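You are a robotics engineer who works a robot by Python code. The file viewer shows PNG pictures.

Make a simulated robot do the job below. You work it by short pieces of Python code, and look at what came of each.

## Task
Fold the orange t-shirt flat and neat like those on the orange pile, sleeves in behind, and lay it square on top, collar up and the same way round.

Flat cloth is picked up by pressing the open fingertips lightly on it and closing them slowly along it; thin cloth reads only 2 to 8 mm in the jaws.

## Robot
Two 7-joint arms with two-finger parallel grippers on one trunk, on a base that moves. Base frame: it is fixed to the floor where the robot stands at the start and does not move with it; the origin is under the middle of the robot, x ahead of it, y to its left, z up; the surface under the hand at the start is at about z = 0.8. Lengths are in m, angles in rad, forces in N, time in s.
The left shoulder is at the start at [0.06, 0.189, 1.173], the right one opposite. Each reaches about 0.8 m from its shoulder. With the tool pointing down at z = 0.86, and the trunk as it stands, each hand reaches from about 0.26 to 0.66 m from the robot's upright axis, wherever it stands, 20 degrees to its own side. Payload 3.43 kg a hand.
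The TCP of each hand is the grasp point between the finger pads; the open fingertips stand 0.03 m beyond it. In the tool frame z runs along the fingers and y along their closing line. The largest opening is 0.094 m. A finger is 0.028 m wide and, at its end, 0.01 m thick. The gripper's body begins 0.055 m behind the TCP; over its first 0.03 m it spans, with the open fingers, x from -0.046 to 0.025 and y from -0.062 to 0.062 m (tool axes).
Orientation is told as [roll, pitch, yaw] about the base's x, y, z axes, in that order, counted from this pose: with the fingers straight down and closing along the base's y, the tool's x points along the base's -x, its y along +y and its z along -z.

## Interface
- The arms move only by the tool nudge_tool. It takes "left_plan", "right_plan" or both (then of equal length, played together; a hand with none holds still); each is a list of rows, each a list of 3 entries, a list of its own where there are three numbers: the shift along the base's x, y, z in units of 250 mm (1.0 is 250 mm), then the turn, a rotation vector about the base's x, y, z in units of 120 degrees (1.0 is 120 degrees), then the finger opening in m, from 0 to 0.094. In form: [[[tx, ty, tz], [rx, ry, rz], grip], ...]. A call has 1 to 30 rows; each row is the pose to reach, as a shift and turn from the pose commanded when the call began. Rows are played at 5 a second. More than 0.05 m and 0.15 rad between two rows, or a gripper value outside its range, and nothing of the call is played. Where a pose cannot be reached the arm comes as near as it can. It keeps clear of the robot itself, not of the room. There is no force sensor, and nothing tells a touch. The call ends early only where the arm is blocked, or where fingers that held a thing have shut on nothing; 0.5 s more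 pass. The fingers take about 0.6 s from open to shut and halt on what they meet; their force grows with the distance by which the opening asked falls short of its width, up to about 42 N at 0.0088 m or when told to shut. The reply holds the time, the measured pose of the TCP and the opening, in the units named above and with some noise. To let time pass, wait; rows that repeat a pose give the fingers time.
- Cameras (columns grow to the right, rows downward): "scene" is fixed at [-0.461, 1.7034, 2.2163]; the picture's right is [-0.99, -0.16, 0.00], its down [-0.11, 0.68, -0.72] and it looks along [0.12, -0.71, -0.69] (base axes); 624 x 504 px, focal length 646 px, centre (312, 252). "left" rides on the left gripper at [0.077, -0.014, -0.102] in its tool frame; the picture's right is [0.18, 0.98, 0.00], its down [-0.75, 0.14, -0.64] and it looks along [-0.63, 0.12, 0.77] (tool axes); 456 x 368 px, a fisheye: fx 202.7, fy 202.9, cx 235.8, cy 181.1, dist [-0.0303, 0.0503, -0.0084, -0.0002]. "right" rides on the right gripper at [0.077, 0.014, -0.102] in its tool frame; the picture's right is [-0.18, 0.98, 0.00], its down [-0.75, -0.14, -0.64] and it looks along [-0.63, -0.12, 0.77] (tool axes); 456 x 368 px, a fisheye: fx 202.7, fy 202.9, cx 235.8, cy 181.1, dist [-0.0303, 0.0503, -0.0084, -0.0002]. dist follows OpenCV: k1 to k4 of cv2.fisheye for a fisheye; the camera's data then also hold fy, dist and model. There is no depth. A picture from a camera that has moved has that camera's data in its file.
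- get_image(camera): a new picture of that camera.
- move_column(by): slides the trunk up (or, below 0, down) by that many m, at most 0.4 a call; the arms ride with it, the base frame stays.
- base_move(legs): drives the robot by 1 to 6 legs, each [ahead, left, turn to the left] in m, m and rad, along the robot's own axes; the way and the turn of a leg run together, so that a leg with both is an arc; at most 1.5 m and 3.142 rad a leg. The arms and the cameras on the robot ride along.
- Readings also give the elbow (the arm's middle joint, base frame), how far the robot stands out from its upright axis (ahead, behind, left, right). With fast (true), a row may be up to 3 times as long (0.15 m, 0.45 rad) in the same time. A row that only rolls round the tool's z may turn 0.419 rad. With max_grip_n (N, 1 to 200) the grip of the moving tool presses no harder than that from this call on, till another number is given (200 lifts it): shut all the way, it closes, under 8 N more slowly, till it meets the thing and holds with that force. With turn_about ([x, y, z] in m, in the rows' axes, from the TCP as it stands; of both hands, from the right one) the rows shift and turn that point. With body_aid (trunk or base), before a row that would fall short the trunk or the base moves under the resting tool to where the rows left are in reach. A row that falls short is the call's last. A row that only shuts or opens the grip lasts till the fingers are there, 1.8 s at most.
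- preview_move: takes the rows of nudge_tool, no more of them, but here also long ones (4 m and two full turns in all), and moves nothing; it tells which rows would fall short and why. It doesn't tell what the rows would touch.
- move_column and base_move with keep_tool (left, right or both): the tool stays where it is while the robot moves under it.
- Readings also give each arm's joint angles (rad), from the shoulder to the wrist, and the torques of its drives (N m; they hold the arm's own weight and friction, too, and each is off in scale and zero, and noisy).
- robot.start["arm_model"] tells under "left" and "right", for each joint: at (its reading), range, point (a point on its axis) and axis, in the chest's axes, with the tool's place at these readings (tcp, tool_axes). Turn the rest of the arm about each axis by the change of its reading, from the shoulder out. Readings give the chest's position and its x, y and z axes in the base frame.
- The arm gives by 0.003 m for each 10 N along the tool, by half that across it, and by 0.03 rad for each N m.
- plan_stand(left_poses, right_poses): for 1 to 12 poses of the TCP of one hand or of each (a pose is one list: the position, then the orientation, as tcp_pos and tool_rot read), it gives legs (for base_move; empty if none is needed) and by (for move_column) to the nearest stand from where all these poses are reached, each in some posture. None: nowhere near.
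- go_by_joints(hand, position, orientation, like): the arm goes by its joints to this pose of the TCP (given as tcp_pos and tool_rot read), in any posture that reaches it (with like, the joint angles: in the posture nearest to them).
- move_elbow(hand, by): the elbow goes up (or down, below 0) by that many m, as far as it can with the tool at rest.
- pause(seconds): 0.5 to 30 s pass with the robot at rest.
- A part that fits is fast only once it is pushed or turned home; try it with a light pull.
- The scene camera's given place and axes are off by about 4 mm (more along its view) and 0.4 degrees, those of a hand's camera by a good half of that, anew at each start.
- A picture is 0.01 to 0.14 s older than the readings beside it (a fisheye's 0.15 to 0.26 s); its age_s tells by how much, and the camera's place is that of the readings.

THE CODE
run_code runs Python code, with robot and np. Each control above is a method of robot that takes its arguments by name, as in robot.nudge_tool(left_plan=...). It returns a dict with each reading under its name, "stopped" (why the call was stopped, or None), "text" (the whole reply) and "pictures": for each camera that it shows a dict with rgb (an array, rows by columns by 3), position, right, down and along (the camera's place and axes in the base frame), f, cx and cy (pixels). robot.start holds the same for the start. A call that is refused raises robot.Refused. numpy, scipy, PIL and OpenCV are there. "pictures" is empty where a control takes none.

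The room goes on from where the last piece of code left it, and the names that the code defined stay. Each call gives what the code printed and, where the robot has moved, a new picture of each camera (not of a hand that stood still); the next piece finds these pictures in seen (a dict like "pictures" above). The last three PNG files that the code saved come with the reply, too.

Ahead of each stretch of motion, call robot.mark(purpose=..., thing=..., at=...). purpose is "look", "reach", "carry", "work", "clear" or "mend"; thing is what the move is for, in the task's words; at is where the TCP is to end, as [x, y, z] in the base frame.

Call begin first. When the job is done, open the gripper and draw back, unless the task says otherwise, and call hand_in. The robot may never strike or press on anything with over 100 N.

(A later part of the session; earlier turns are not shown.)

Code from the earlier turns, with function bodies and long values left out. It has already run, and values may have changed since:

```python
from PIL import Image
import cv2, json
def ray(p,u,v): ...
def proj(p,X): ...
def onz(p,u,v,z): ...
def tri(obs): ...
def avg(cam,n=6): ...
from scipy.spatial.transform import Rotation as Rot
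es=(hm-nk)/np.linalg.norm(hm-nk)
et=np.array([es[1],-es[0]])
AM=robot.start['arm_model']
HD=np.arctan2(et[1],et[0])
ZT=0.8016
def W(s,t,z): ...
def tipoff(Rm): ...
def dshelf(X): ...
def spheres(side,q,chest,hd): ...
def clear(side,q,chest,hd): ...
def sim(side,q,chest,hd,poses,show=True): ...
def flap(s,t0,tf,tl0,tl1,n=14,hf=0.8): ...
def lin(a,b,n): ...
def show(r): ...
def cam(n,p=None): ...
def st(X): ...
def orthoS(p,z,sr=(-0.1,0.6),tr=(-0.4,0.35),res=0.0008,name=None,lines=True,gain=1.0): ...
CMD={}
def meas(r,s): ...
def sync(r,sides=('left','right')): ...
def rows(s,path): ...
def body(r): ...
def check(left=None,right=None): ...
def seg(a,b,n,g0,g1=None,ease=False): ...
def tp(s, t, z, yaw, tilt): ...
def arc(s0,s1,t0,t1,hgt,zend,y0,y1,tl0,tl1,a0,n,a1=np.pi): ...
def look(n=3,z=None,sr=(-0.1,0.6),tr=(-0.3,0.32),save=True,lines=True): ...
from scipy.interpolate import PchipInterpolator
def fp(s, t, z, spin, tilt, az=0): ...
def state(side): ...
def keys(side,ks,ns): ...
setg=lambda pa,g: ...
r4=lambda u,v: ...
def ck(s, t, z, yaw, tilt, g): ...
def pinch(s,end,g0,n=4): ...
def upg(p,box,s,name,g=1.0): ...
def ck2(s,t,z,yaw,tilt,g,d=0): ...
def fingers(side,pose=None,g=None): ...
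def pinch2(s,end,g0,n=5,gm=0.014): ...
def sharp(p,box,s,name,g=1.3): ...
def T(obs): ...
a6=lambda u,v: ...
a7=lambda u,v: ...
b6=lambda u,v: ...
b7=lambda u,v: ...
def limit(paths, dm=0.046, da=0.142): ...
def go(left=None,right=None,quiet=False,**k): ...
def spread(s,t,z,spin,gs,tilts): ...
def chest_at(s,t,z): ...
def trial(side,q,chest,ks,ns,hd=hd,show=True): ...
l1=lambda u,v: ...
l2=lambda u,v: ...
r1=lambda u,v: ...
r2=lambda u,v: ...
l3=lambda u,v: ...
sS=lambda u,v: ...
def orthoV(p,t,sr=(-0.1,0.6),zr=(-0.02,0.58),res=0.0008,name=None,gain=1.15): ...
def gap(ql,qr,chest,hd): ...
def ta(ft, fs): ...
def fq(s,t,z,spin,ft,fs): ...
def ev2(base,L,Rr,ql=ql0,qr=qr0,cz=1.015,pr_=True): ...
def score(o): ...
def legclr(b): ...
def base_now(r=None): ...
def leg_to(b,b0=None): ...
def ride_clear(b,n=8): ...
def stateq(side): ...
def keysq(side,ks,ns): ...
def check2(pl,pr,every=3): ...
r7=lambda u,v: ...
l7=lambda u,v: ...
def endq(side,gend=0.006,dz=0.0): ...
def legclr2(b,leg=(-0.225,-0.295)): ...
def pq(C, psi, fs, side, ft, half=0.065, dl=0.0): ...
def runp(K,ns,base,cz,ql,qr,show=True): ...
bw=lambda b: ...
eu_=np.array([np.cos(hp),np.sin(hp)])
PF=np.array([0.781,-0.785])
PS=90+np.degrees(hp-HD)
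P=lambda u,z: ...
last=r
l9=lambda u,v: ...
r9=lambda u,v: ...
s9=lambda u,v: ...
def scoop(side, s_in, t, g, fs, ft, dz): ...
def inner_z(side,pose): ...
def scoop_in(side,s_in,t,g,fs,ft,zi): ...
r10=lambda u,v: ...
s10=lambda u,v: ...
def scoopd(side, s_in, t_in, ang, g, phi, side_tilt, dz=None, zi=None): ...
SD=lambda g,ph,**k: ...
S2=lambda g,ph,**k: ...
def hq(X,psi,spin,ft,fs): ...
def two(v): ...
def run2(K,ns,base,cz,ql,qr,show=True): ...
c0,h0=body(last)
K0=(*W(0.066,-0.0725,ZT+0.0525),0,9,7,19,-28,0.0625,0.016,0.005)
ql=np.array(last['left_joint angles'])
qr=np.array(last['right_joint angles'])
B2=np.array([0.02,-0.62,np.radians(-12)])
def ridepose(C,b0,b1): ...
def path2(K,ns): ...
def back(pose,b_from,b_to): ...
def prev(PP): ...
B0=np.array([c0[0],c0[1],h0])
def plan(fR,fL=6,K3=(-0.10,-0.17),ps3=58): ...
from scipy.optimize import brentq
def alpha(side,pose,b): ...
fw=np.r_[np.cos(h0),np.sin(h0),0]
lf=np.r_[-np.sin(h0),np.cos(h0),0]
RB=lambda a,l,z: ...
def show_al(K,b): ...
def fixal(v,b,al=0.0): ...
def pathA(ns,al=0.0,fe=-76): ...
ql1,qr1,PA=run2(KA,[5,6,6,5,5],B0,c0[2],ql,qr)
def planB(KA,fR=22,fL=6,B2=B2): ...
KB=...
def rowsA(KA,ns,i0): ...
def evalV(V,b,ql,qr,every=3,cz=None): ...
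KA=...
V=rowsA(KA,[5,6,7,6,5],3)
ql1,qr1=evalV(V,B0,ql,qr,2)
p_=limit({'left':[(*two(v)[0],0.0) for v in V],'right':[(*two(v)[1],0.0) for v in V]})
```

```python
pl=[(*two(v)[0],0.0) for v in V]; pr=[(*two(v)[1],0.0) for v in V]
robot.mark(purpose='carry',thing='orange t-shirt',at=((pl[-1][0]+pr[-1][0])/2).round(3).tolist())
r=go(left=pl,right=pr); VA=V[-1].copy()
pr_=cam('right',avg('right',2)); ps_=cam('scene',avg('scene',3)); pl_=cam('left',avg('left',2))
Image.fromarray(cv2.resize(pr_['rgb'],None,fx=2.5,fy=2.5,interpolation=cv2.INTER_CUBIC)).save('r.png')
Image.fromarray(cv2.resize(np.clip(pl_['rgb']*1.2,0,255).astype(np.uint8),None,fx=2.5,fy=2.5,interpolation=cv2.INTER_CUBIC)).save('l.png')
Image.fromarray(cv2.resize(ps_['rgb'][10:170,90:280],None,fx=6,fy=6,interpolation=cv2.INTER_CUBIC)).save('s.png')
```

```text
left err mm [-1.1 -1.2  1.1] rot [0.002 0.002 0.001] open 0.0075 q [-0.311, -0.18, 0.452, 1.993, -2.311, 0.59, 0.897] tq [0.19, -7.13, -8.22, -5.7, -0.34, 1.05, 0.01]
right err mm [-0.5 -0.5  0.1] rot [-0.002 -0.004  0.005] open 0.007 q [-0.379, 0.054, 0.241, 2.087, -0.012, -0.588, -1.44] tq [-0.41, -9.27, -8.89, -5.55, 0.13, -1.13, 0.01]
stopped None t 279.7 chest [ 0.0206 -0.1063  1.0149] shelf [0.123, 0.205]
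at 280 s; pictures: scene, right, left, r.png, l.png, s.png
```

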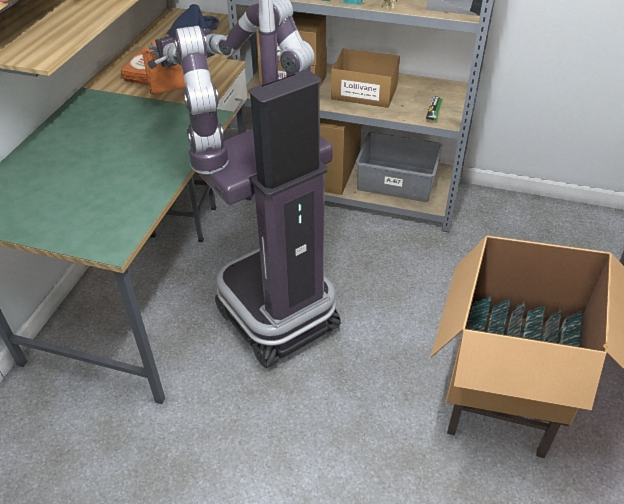

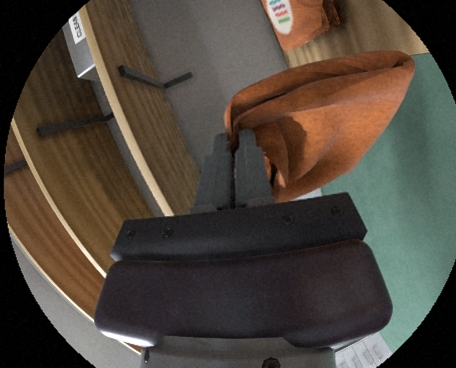

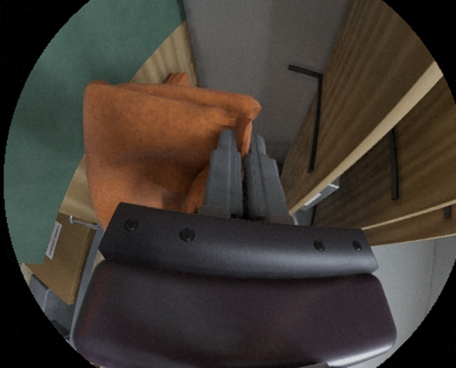

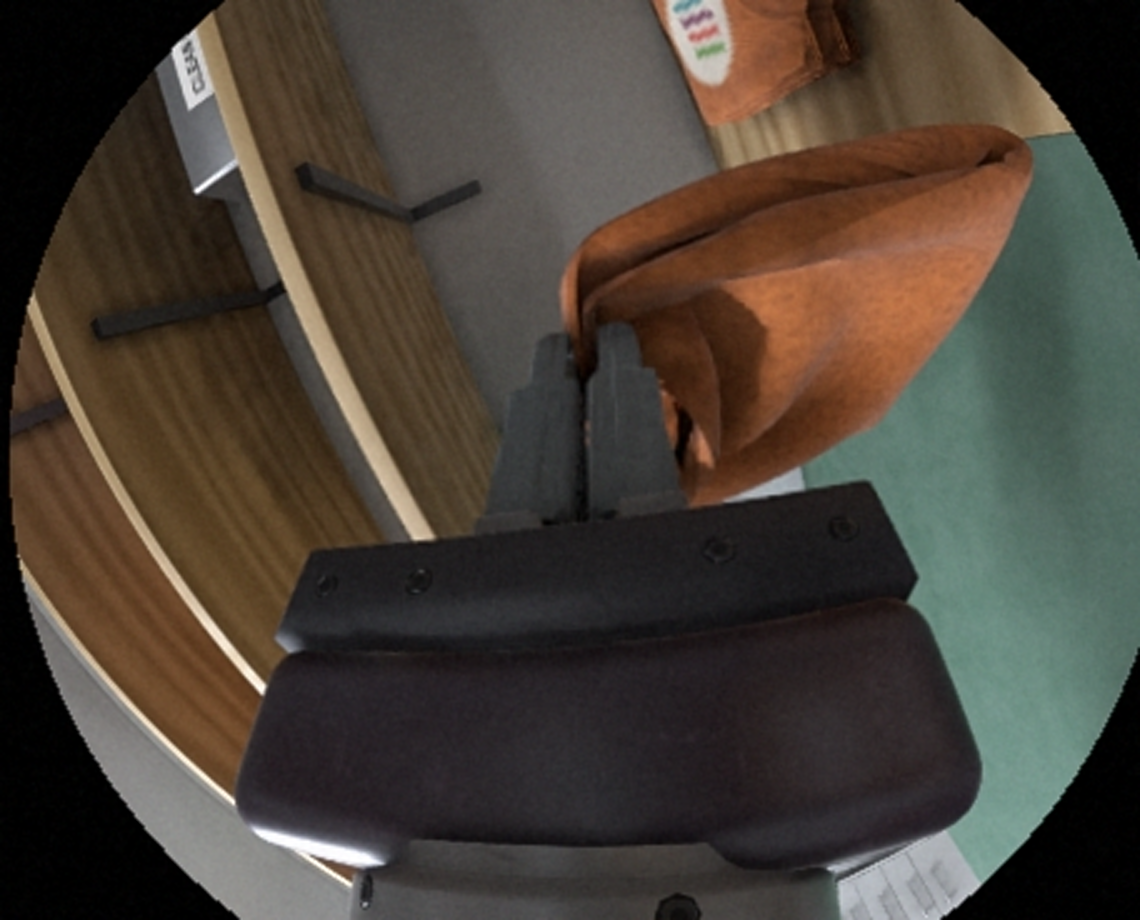

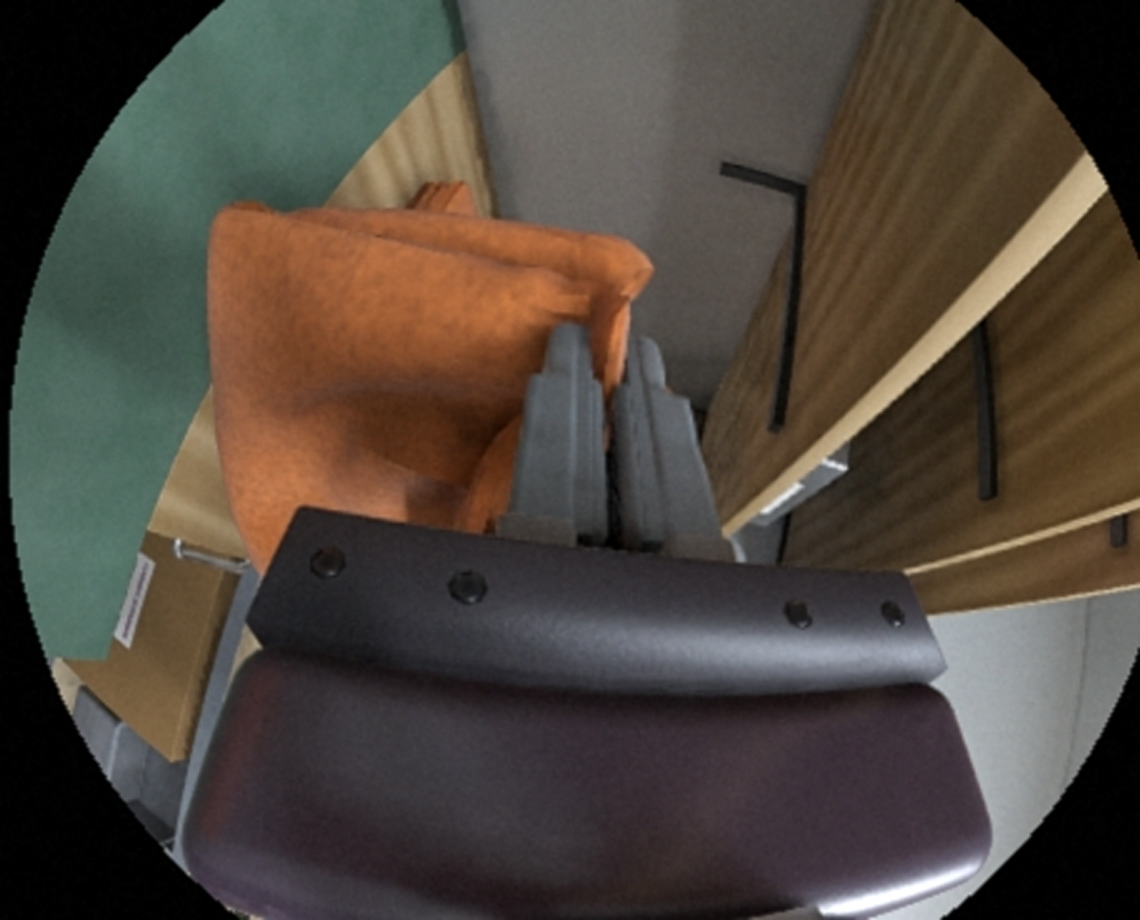

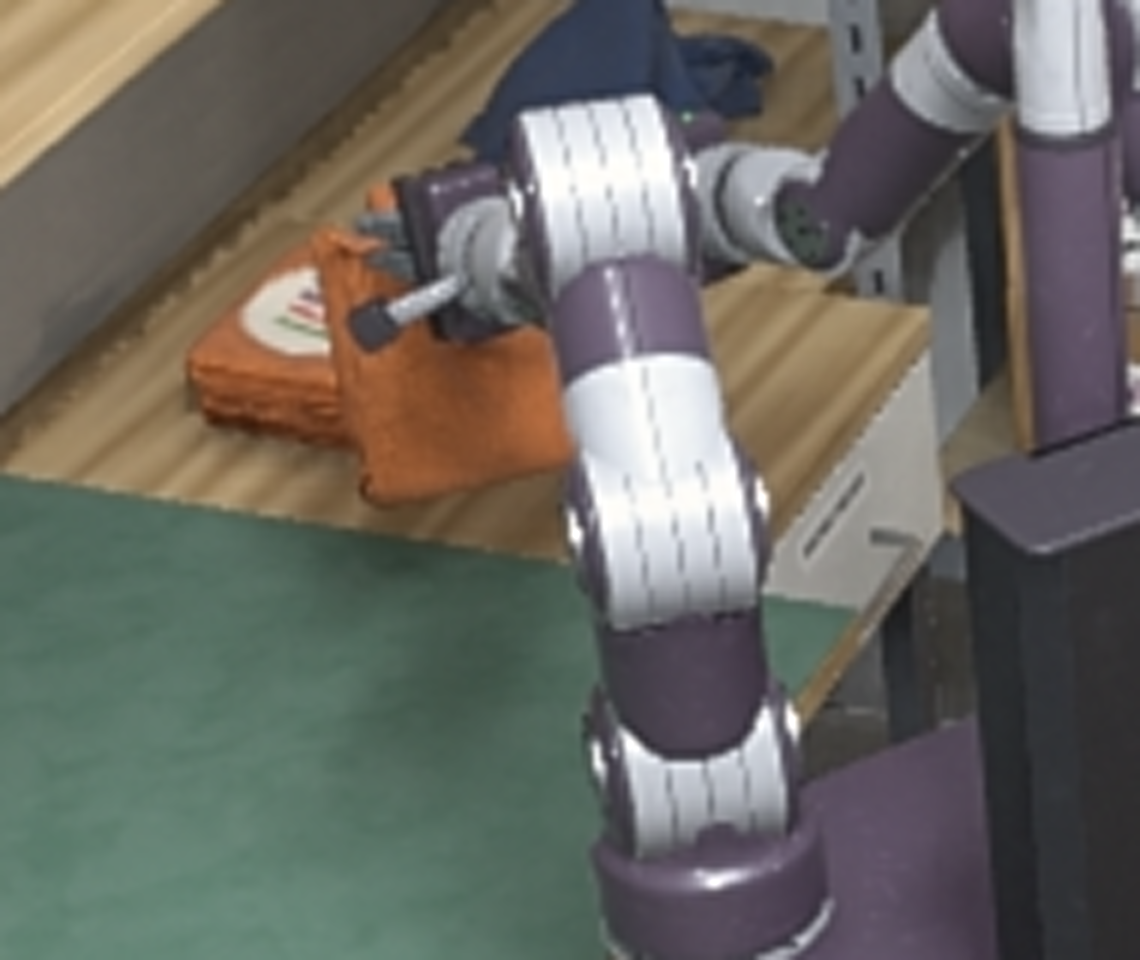

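```python
PH=dict(l=pl_,r=pr_,s=ps_)
def U(n,u,v):
    if n=='s': return (ps_,90+(u+0.5)/6-0.5,10+(v+0.5)/6-0.5)
    return (PH[n],(u+0.5)/2.5-0.5,(v+0.5)/2.5-0.5)
def TT(*o):
    X,e=tri([U(*a) for a in o]); return X,e
tipL=CMD['left'][0]+0.03*CMD['left'][1][:,2]; tipR=CMD['right'][0]+0.03*CMD['right'][1][:,2]
Cc=(tipL+tipR)/2; Rz=Rot.from_euler('z',np.radians(VA[3])).as_matrix(); ef=-Rz@np.r_[es,0]; el=Rz@np.r_[et,0]
loc=lambda X:np.array([(X-Cc)@ef,(X-Cc)@el,X[2]-Cc[2]]).round(4)
print('tips',loc(tipL),loc(tipR),Cc)
X,e=TT(('l',222,210),('s',372,500)); print('LB ls',loc(X),e)
X,e=TT(('l',222,210),('r',872,428)); print('LB lr',loc(X),e)
X,e=TT(('l',222,210),('r',872,428),('s',372,500)); print('LB',loc(X),e); LB=X
X,e=TT(('l',645,262),('s',322,236)); print('LT',loc(X),e)
o,d=ray(*U('r',1028,150))
for k in np.arange(0.2,0.34,0.02): X=o+d/np.linalg.norm(d)*k; print('RB',loc(X),np.linalg.norm(X-LB).round(3))
print('bracket corner',TT(('l',802,190),('r',412,215)),'tip',TT(('l',777,428),('r',303,176)),'low',TT(('l',722,168),('r',478,186)))
print('pile far-left',TT(('l',466,184),('s',189,352)),TT(('l',466,184),('r',706,124)),TT(('l',466,184),('r',706,124),('s',189,352)))
```

```text
tips [0.    0.063 0.01 ] [-0.    -0.063 -0.01 ] [ 0.45997767 -0.44609285  1.1       ]
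LB ls [ 0.0206  0.0906 -0.1755] [[-2.1, 4.5], [-1.5, -0.2]]
LB lr [ 0.0069  0.0965 -0.1661] [[-7.0, 1.5], [-4.3, -1.8]]
LB [ 0.0053  0.094  -0.1661] [[-8.1, 4.0], [-3.4, -1.8], [-1.0, -0.5]]
LT [-0.0176  0.099   0.0221] [[0.9, 4.2], [-0.6, 0.4]]
RB [-0.0151 -0.1139 -0.1673] 0.209
RB [-0.0066 -0.1066 -0.1838] 0.202
RB [ 0.0019 -0.0994 -0.2004] 0.196
RB [ 0.0105 -0.0921 -0.217 ] 0.193
RB [ 0.019  -0.0849 -0.2335] 0.192
RB [ 0.0275 -0.0776 -0.2501] 0.192
RB [ 0.0361 -0.0704 -0.2667] 0.195
RB [ 0.0446 -0.0631 -0.2833] 0.2
bracket corner (array([ 0.9697, -0.7374,  1.2364]), [[-5.0, -1.6], [-4.2, 2.4]]) tip (array([ 0.616 , -0.6962,  1.2374]), [[-3.6, -1.8], [-4.2, 2.6]]) low (array([ 0.9683, -0.7373,  1.1304]), [[-4.1, -1.1], [-3.6, 1.5]])
pile far-left (array([ 0.7433, -0.6028,  0.9084]), [[-2.0, -0.5], [-0.2, -1.3]]) (array([ 0.7997, -0.6703,  0.8589]), [[-3.9, -0.1], [-4.0, 0.2]]) (array([ 0.7816, -0.662 ,  0.8675]), [[-4.5, 2.8], [-3.8, 1.1], [-1.5, 0.2]])
at 280 s; pictures: none, as the robot has not moved
```

```python
def onf(o_,f):
    o,d=ray(*U(*o_)); k=(f-(o-Cc)@ef)/(d@ef); return loc(o+d*k)
for f in (0.0,0.015,0.03):
    print(f,'scene bottom',[onf(('s',u,v),f).tolist() for u,v in ((385,505),(470,490),(568,468))])
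    print('   left cam bottom',[onf(('l',u,v),f).tolist() for u,v in ((210,230),(213,400),(255,565))])
    print('   right cam bottom',[onf(('r',u,v),f).tolist() for u,v in ((880,420),(960,300),(1030,170))])
def orthoF(p,f,name=None,lr=(-0.18,0.18),zr=(-0.26,0.08),res=0.0008,gain=1.2):
    ls=np.arange(lr[1],lr[0],-res); zs=np.arange(zr[1],zr[0],-res); Z,L=np.meshgrid(zs,ls,indexing='ij')
    X=Cc+L[...,None]*el+f*ef+Z[...,None]*np.array([0,0,1.]); uv=proj(p,X).astype(np.float32)
    im=np.clip(cv2.remap(np.ascontiguousarray(p['rgb']),uv[...,0],uv[...,1],cv2.INTER_CUBIC)*gain,0,255).astype(np.uint8); ov=im.copy()
    for a in np.arange(-0.3,0.3,0.05):
        x=int((lr[1]-a)/res); y=int((zr[1]-a)/res); cv2.line(ov,(x,0),(x,999),(255,255,255),1); cv2.line(ov,(0,y),(999,y),(255,255,255),1)
    im=cv2.addWeighted(im,0.75,ov,0.25,0)
    for a in np.arange(-0.3,0.3,0.05):
        cv2.putText(im,'%.2f'%a,(int((lr[1]-a)/res)-14,12),0,0.4,(255,255,0),1); cv2.putText(im,'%.2f'%a,(2,int((zr[1]-a)/res)),0,0.4,(255,255,0),1)
    return im
Image.fromarray(np.hstack([orthoF(p,0.005) for p in (pl_,pr_,ps_)])).save('o.png')
```

```text
0.0 scene bottom [[-0.0, 0.0843, -0.1725], [-0.0, 0.0255, -0.1816], [0.0, -0.0445, -0.1891]]
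   left cam bottom [[-0.0, 0.0909, -0.1534], [0.0, 0.0089, -0.1692], [-0.0, -0.106, -0.1742]]
   right cam bottom [[0.0, 0.087, -0.1742], [-0.0, -0.0153, -0.1942], [0.0, -0.0904, -0.2049]]
0.015 scene bottom [[0.015, 0.0789, -0.1814], [0.015, 0.0197, -0.1906], [0.015, -0.0508, -0.1981]]
   left cam bottom [[0.015, 0.0876, -0.1737], [0.015, -0.0035, -0.1912], [0.015, -0.131, -0.1968]]
   right cam bottom [[0.015, 0.1278, -0.1999], [0.015, 0.0103, -0.2229], [0.015, -0.076, -0.2353]]
0.03 scene bottom [[0.03, 0.0735, -0.1903], [0.03, 0.014, -0.1995], [0.03, -0.057, -0.2071]]
   left cam bottom [[0.03, 0.0842, -0.194], [0.03, -0.0159, -0.2132], [0.03, -0.1559, -0.2193]]
   right cam bottom [[0.03, 0.1686, -0.2257], [0.03, 0.0358, -0.2517], [0.03, -0.0617, -0.2656]]
at 280 s; pictures: o.png
```

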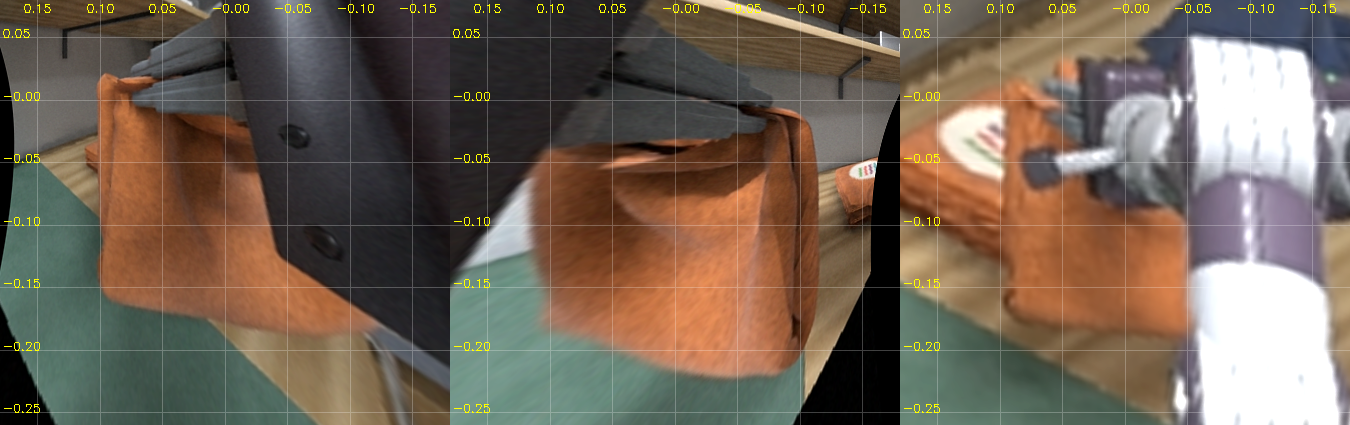

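```python
print(base_now(), last['stands out'])
toS=lambda b:np.r_[st(np.array(b[:2])),np.degrees(b[2]-HD)]
for b in [(0.02,-0.62,-12),(0.0,-0.62,-12),(0.0,-0.63,-12),(0.0,-0.62,-16),(-0.06,-0.36,-25),(-0.04,-0.3,-30),(-0.03,-0.45,-18)]:
    bb=toS((b[0],b[1],np.radians(b[2]))); print(b,bb.round(3),round(legclr2(bb),3))
Image.fromarray(cv2.resize(ps_['rgb'][60:330,150:470],None,fx=4,fy=4,interpolation=cv2.INTER_CUBIC)).save('s.png')
```

```text
[  0.09346163  -0.61801744 -34.79178405] [0.56, 0.26, 0.27, 0.27]
(0.02, -0.62, -12) [-0.408 -0.529 -1.872] -0.02
(0.0, -0.62, -12) [-0.412 -0.549 -1.872] -0.003
(0.0, -0.63, -12) [-0.422 -0.547 -1.872] -0.005
(0.0, -0.62, -16) [-0.412 -0.549 -5.872] -0.017
(-0.06, -0.36, -25) [ -0.166  -0.653 -14.872] 0.111
(-0.04, -0.3, -30) [ -0.104  -0.644 -19.872] 0.12
(-0.03, -0.45, -18) [-0.25  -0.608 -7.872] 0.057
at 280 s; pictures: s.png
```

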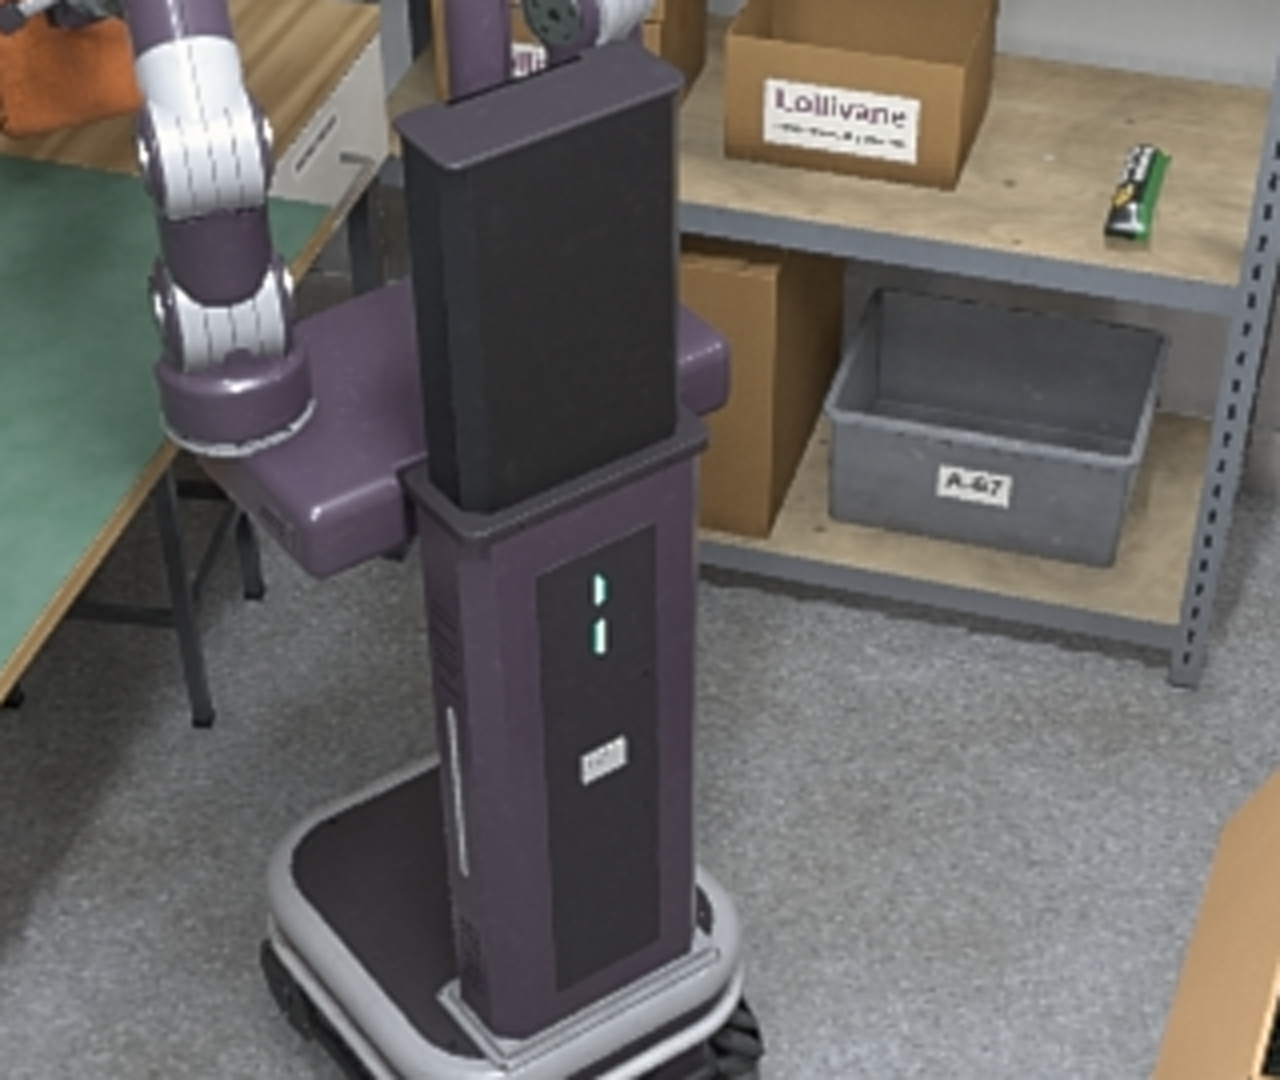

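```python
im=cv2.resize(ps_['rgb'],None,fx=3,fy=3,interpolation=cv2.INTER_CUBIC).copy()
pp=lambda X:tuple(((proj(ps_,np.array(X,float))+0.5)*3-0.5).round().astype(int).tolist())
for xy,c in [(W(-0.225,-0.295,0)[:2],(255,0,0)),(W(0.646,-0.34,0)[:2],(255,0,0)),((0.51,-0.55),(0,255,0)),((0.51,-0.81),(0,255,0)),((0.32,-0.93),(0,255,0))]:
    cv2.line(im,pp((*xy,0)),pp((*xy,0.78)),c,1)
def outline(b,z,c,hx=0.23,hy=0.23):
    f=np.array([np.cos(b[2]),np.sin(b[2])]); l=np.array([-f[1],f[0]])
    cv2.polylines(im,[np.array([pp((*(np.array(b[:2])+f*i*hx+l*j*hy),z)) for i,j in ((1,1),(1,-1),(-1,-1),(-1,1))])],True,c,1)
outline(B0,0.0,(255,255,0)); outline(B0,0.2,(255,255,0)); outline((0.0,-0.62,np.radians(-12)),0,(0,255,255))
for n,(u,v) in dict(foot1=(200.7,240.7),foot2=(213.3,209),foot3=(248,199.5),rackfoot=(445.8,231),rack2=(326,201)).items(): print(n,onz(ps_,u,v,0).round(3))
for n,(u,v) in dict(gcorner=(232.5,112),gedge=(192,171),wood1=(245,61.5),wood2=(217,107)).items(): print(n,onz(ps_,u,v,0.80).round(3))
Image.fromarray(im[100:1300,200:1500]).save('s.png')
```

```text
foot1 [ 0.503 -0.554  0.   ]
foot2 [ 0.508 -0.804  0.   ]
foot3 [ 0.344 -0.91   0.   ]
rackfoot [-0.713 -0.823  0.   ]
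rack2 [-0.074 -0.964  0.   ]
gcorner [ 0.249 -0.505  0.8  ]
gedge [ 0.294 -0.094  0.8  ]
wood1 [ 0.301 -0.93   0.8  ]
wood2 [ 0.322 -0.532  0.8  ]
at 280 s; pictures: s.png
```

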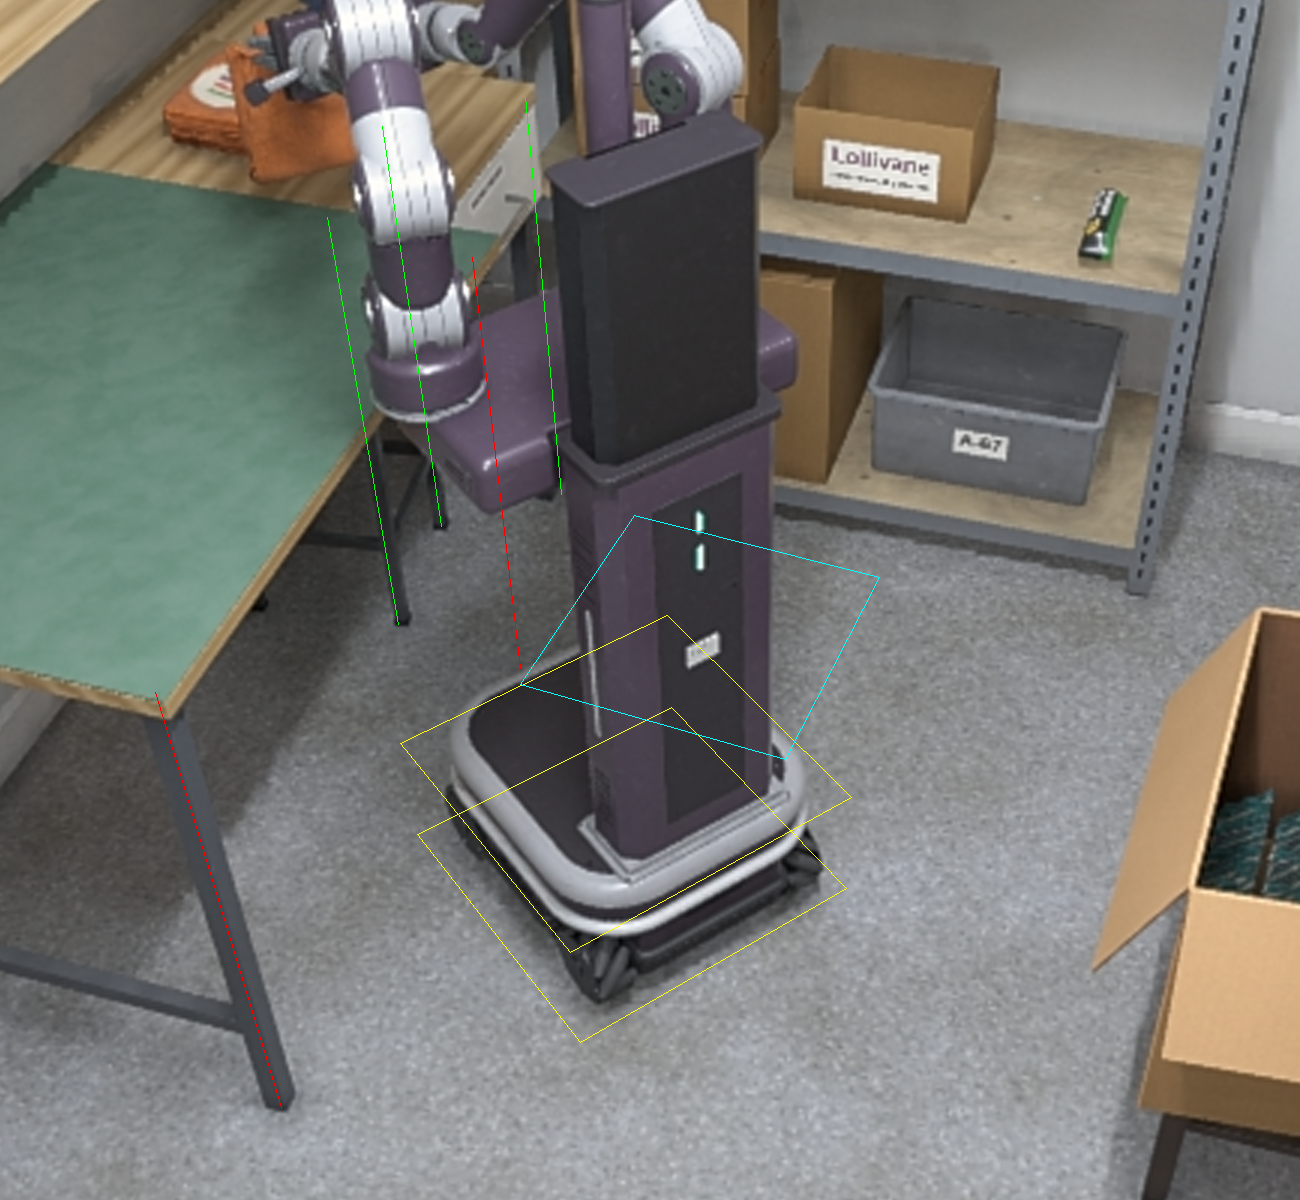

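```python
B2=np.array([0.005,-0.625,np.radians(-12)]); bb=toS(B2); leg=leg_to(bb); print(leg); ride_clear(bb)
ql=np.array(last['left_joint angles']); qr=np.array(last['right_joint angles'])
KA[-1]=VA; KB=planB(KA,B2=B2)
KB[1]=(*P(-0.12,1.085),PS,-80,6,22,-2,0.063,0,0.01); KB[2]=(*P(0.0,1.055),PS,-84,6,22,-2,0.063,0,0.005); KB[3]=(*P(-0.09,0.96),PS,-76,6,22,-2,0.063,0,0.003); KB[4]=(*P(-0.18,0.872),PS,-66,6,22,-2,0.063,0,0)
_=run2(KB,[5,5,6,6],B2,c0[2],ql,qr)
print(prev([(back(a,B2,B0),back(b,B2,B0)) for a,b in path2(KB,[6,6,6,6])])['text'])
```

```text
[0.23486031087054146, -0.4660457529428477, 0.5745604897606805]
[  0.093  -0.618 -34.792] [0.122, 0.204] 0.362
[ 2.1000e-02 -6.0700e-01 -3.0089e+01] [0.102, 0.176] 0.425
[ -0.052  -0.596 -25.386] [0.086, 0.15] 0.491
[ -0.125  -0.586 -20.683] [0.072, 0.127] 0.558
[ -0.198  -0.575 -15.98 ] [0.062, 0.108] 0.626
[ -0.27   -0.564 -11.278] [0.054, 0.092] 0.692
[-0.343 -0.553 -6.575] [0.049, 0.081] 0.757
[-0.416 -0.543 -1.872] [0.047, 0.083] 0.818
   [0.56, -0.67, 1.1, 88.09, -76.0] [-0.31 -0.18  0.46  1.99 -2.33  0.59  0.91] [-0.38  0.06  0.24  2.09 -0.   -0.58 -1.45] e 0.000 0.000 sh 0.048 0.084 g 0.056
   [0.66, -0.77, 1.08, 92.13, -80.0] [-0.42  0.33  0.37  1.51 -2.13  0.71  0.78] [-0.05  0.44  0.16  1.7  -0.69 -0.67 -0.97] e 0.000 0.000 sh 0.044 0.138 g 0.059
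   [0.78, -0.78, 1.06, 92.13, -84.0] [-0.31  0.81  0.22  1.02 -2.17  0.6   0.71] [-0.05  0.92  0.02  1.14 -0.82 -0.56 -0.8 ] e 0.000 0.000 sh 0.066 0.160 g 0.058
   [0.69, -0.77, 0.96, 92.13, -76.0] [-0.38  0.58  0.48  1.36 -2.29  0.76  0.99] [-0.05  0.7   0.24  1.55 -0.61 -0.76 -1.08] e 0.000 0.000 sh 0.129 0.218 g 0.058
   [0.6, -0.76, 0.87, 92.13, -66.0] [-0.47  0.48  0.63  1.58 -2.28  0.82  1.14] [-0.05  0.6   0.39  1.8  -0.54 -0.88 -1.18] e 0.000 0.000 sh 0.178 0.243 g 0.058
   max err 0.000 0.000 min shelf 0.032 0.084 gap 0.056
every row is in reach
at 280 s; pictures: scene
```

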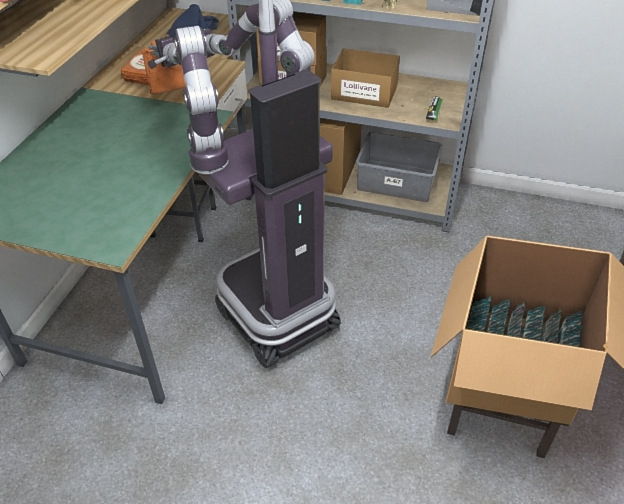

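```python
robot.mark(purpose='carry',thing='orange t-shirt',at=np.round(KB[0][:3],3).tolist())
r=robot.base_move(legs=[leg]); last=r; sync(r); print(r['stopped'],r['robot x, y, heading'],body(r),r['left_opening'],r['right_opening'],r['time'])
def look3(sbox=(10,170,90,280),k=6,n=2):
    global pr_,ps_,pl_,PH
    pr_=cam('right',avg('right',n)); ps_=cam('scene',avg('scene',3)); pl_=cam('left',avg('left',n)); PH=dict(l=pl_,r=pr_,s=ps_)
    Image.fromarray(cv2.resize(np.clip(pr_['rgb']*1.2,0,255).astype(np.uint8),None,fx=2.5,fy=2.5,interpolation=cv2.INTER_CUBIC)).save('r.png')
    Image.fromarray(cv2.resize(np.clip(pl_['rgb']*1.2,0,255).astype(np.uint8),None,fx=2.5,fy=2.5,interpolation=cv2.INTER_CUBIC)).save('l.png')
    Image.fromarray(cv2.resize(ps_['rgb'][sbox[0]:sbox[1],sbox[2]:sbox[3]],None,fx=k,fy=k,interpolation=cv2.INTER_CUBIC)).save('s.png')
look3()
```

```text
None [-0.0108, -0.6254, -0.226] (array([-0.0069, -0.6272,  1.0147]), np.float64(-0.2237558354109344)) 0.0075 0.007 283.9
at 284 s; pictures: scene, right, left, r.png, l.png, s.png
```

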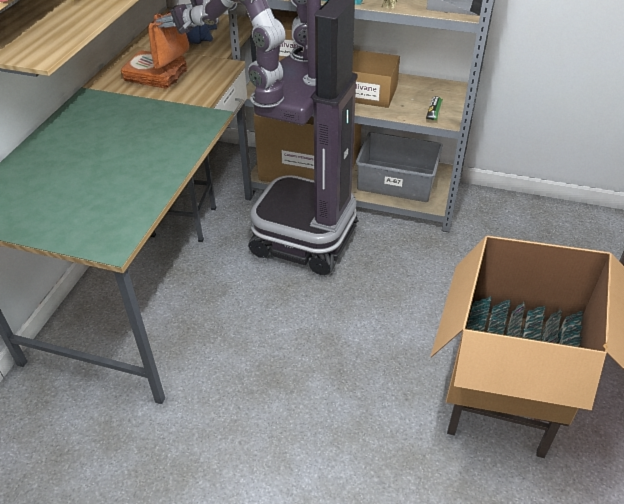

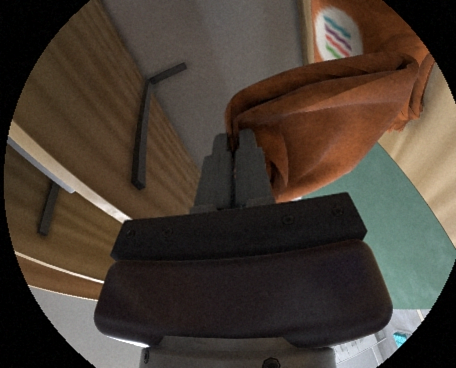

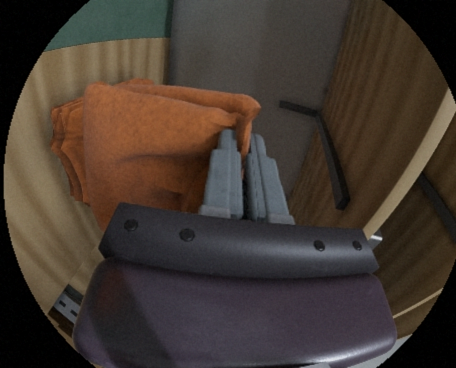

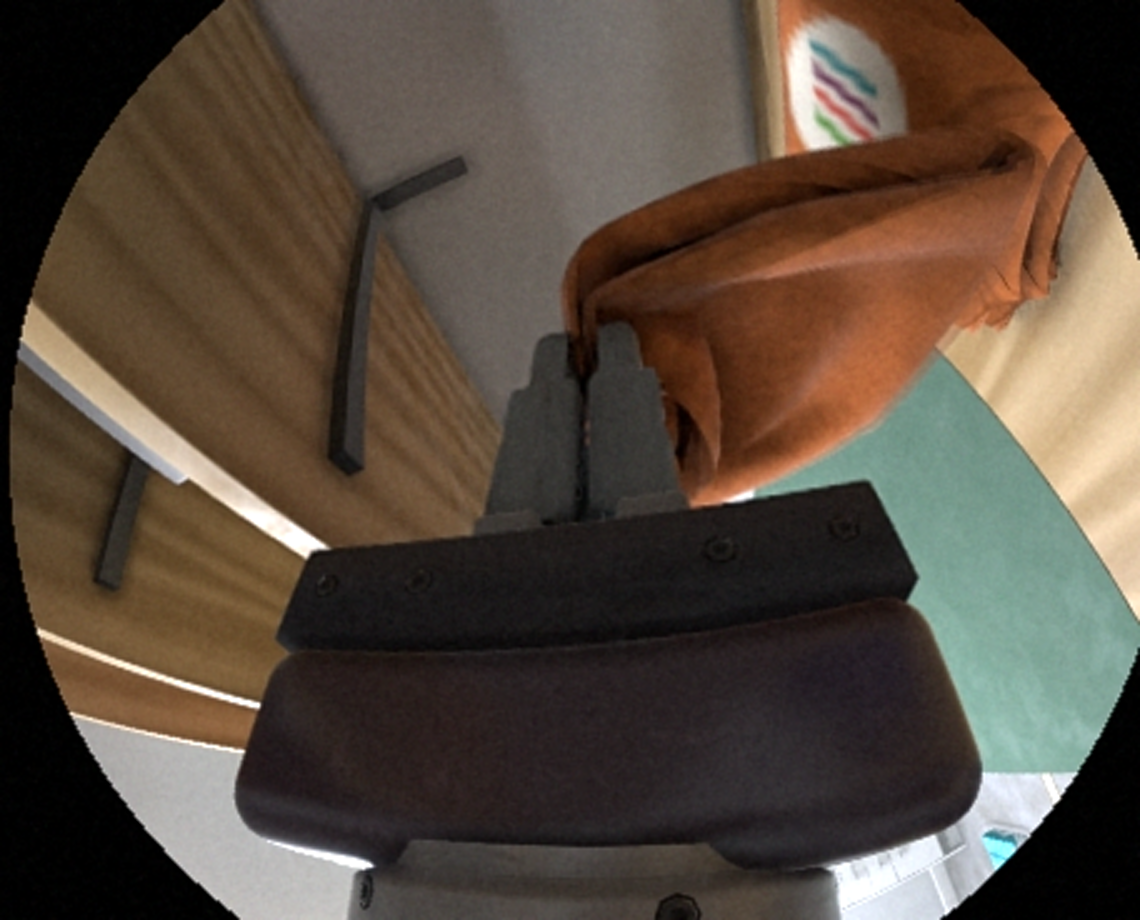

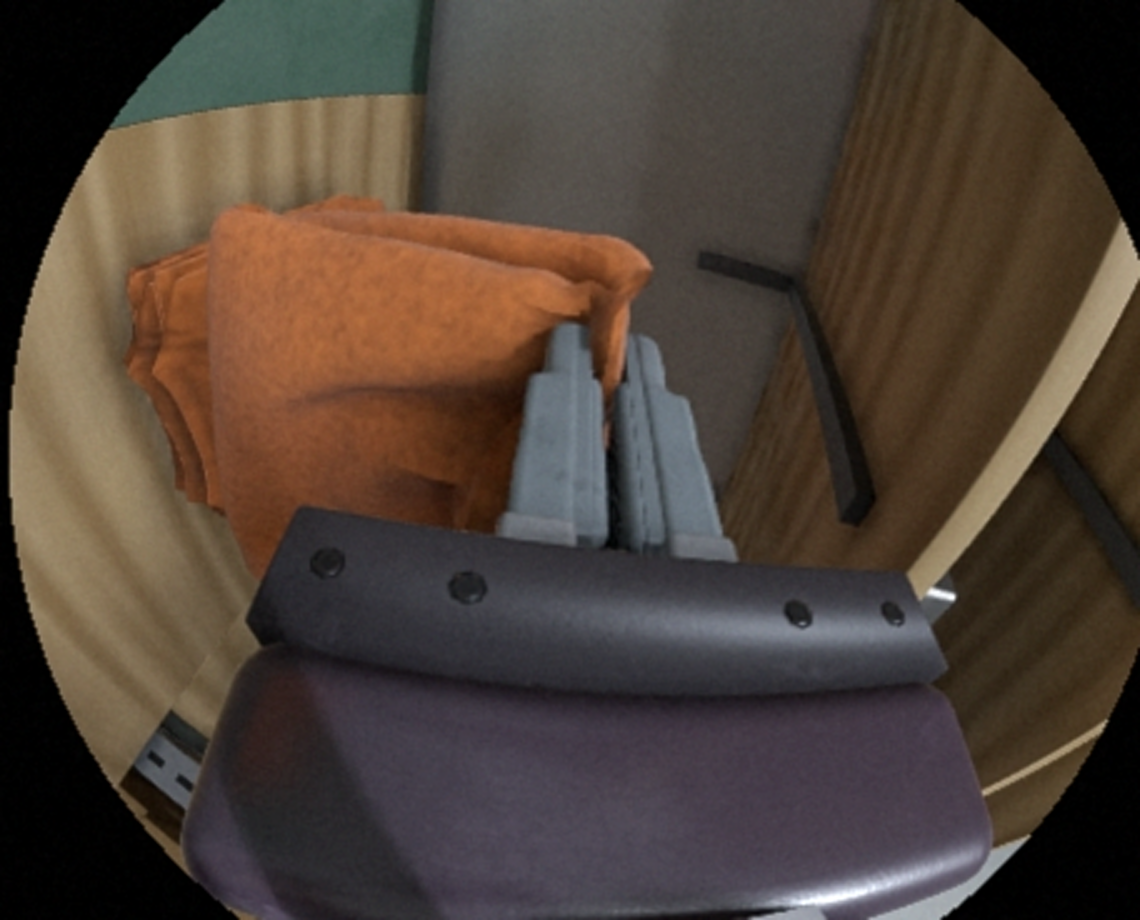

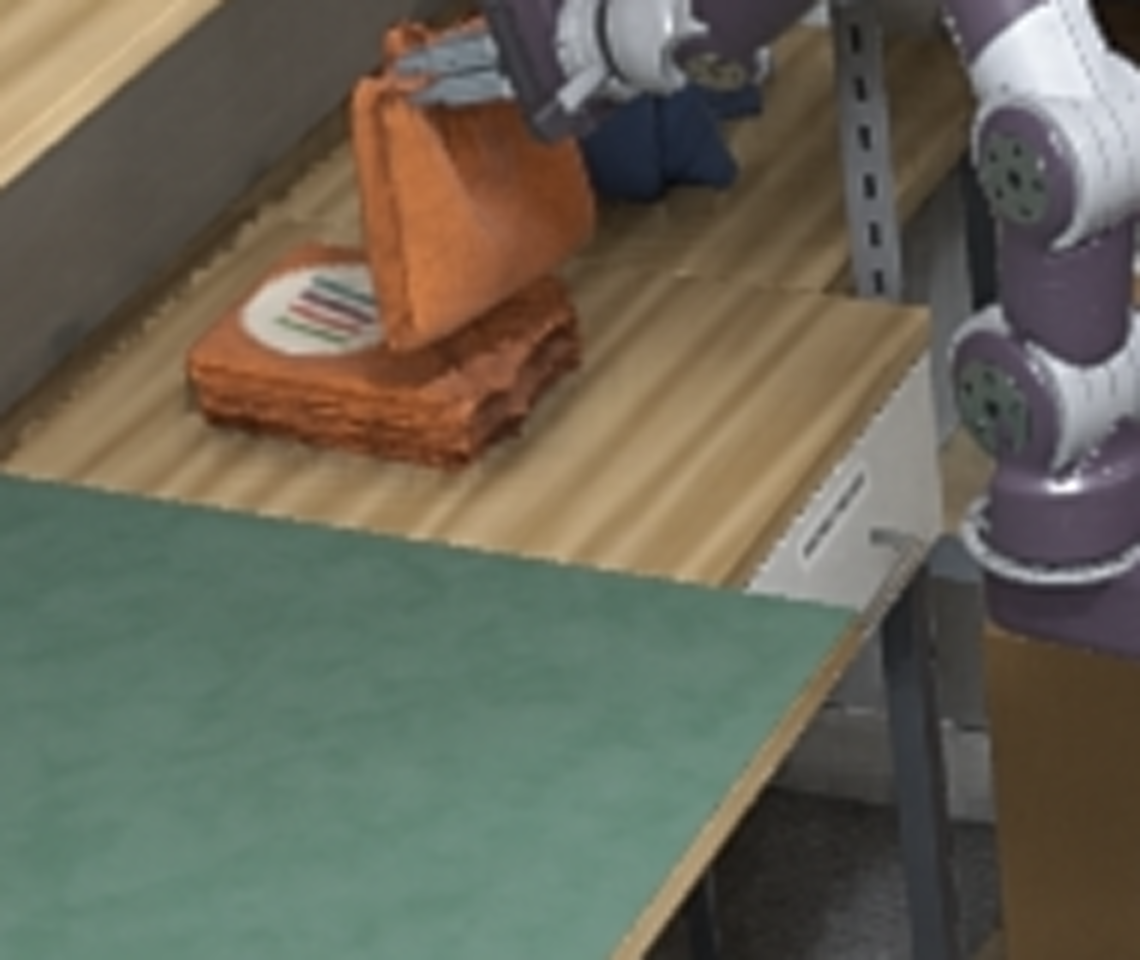

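```python
ev_=np.array([-eu_[1],eu_[0]])
pu=lambda X:np.array([(X[:2]-PF)@eu_,(X[:2]-PF)@ev_,X[2]]).round(4)
def orthoP(p,z,ur=(-0.32,0.08),vr=(-0.16,0.16),res=0.0007,gain=1.3):
    us=np.arange(ur[1],ur[0],-res); vs=np.arange(vr[1],vr[0],-res); Uu,Vv=np.meshgrid(us,vs,indexing='ij')
    XY=PF+Uu[...,None]*eu_+Vv[...,None]*ev_; uv=proj(p,np.dstack([XY,np.full_like(Uu,z)])).astype(np.float32)
    im=np.clip(cv2.remap(np.ascontiguousarray(p['rgb']),uv[...,0],uv[...,1],cv2.INTER_CUBIC)*gain,0,255).astype(np.uint8); ov=im.copy()
    for a in np.arange(-0.4,0.3,0.05):
        x=int(round((vr[1]-a)/res)); y=int(round((ur[1]-a)/res)); cv2.line(ov,(x,0),(x,1999),(255,255,255),1); cv2.line(ov,(0,y),(1999,y),(255,255,255),1)
    im=cv2.addWeighted(im,0.75,ov,0.25,0)
    for a in np.arange(-0.4,0.3,0.05):
        cv2.putText(im,'%.2f'%a,(int((vr[1]-a)/res)-14,12),0,0.4,(255,255,0),1); cv2.putText(im,'%.2f'%a,(2,int((ur[1]-a)/res)),0,0.4,(255,255,0),1)
    return im
Image.fromarray(np.hstack([orthoP(p,0.855) for p in (pl_,pr_,ps_)])).save('o.png')
PH2=dict(PH)
im=cv2.resize(ps_['rgb'][0:110,110:220],None,fx=10,fy=10,interpolation=cv2.INTER_CUBIC).copy()
pp=lambda X:tuple(((proj(ps_,np.array(X,float))-[110,0]+0.5)*10-0.5).round().astype(int).tolist())
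for s in ('left','right'):
    p,Q=CMD[s]
    for sg in (1,-1):
        q=[p+0.03*Q[:,2]+Q[:,1]*sg*(0.0037+a)+Q[:,0]*b for a,b in ((0,-0.014),(0,0.014),(0.01,0.014),(0.01,-0.014))]
        cv2.polylines(im,[np.array([pp(x) for x in q])],True,(0,255,0),1)
    print(s,pu(p+0.03*Q[:,2]))
cv2.polylines(im,[np.array([pp((*(PF+u*eu_+v*ev_),0.855)) for u,v in ((0,0.0975),(0,-0.0975),(-0.235,-0.0975),(-0.235,0.0975))])],True,(0,255,255),1)
Image.fromarray(im).save('s.png')
print('bracket corner',TT(('l',793,285),('r',376,205)),'tip',TT(('l',852,522),('r',350,470)),'low',TT(('l',700,260),('r',464,165)))
```

```text
left [-0.2426  0.1324  1.1107]
right [-0.2529  0.0079  1.09  ]
bracket corner (array([ 0.9607, -0.727 ,  1.2335]), [[-4.3, -1.7], [-4.0, 2.3]]) tip (array([ 0.5977, -0.6864,  1.2294]), [[-3.7, -3.0], [-2.9, 3.0]]) low (array([ 0.9557, -0.7273,  1.1293]), [[-4.4, -1.3], [-4.3, 1.7]])
at 284 s; pictures: o.png, s.png
```

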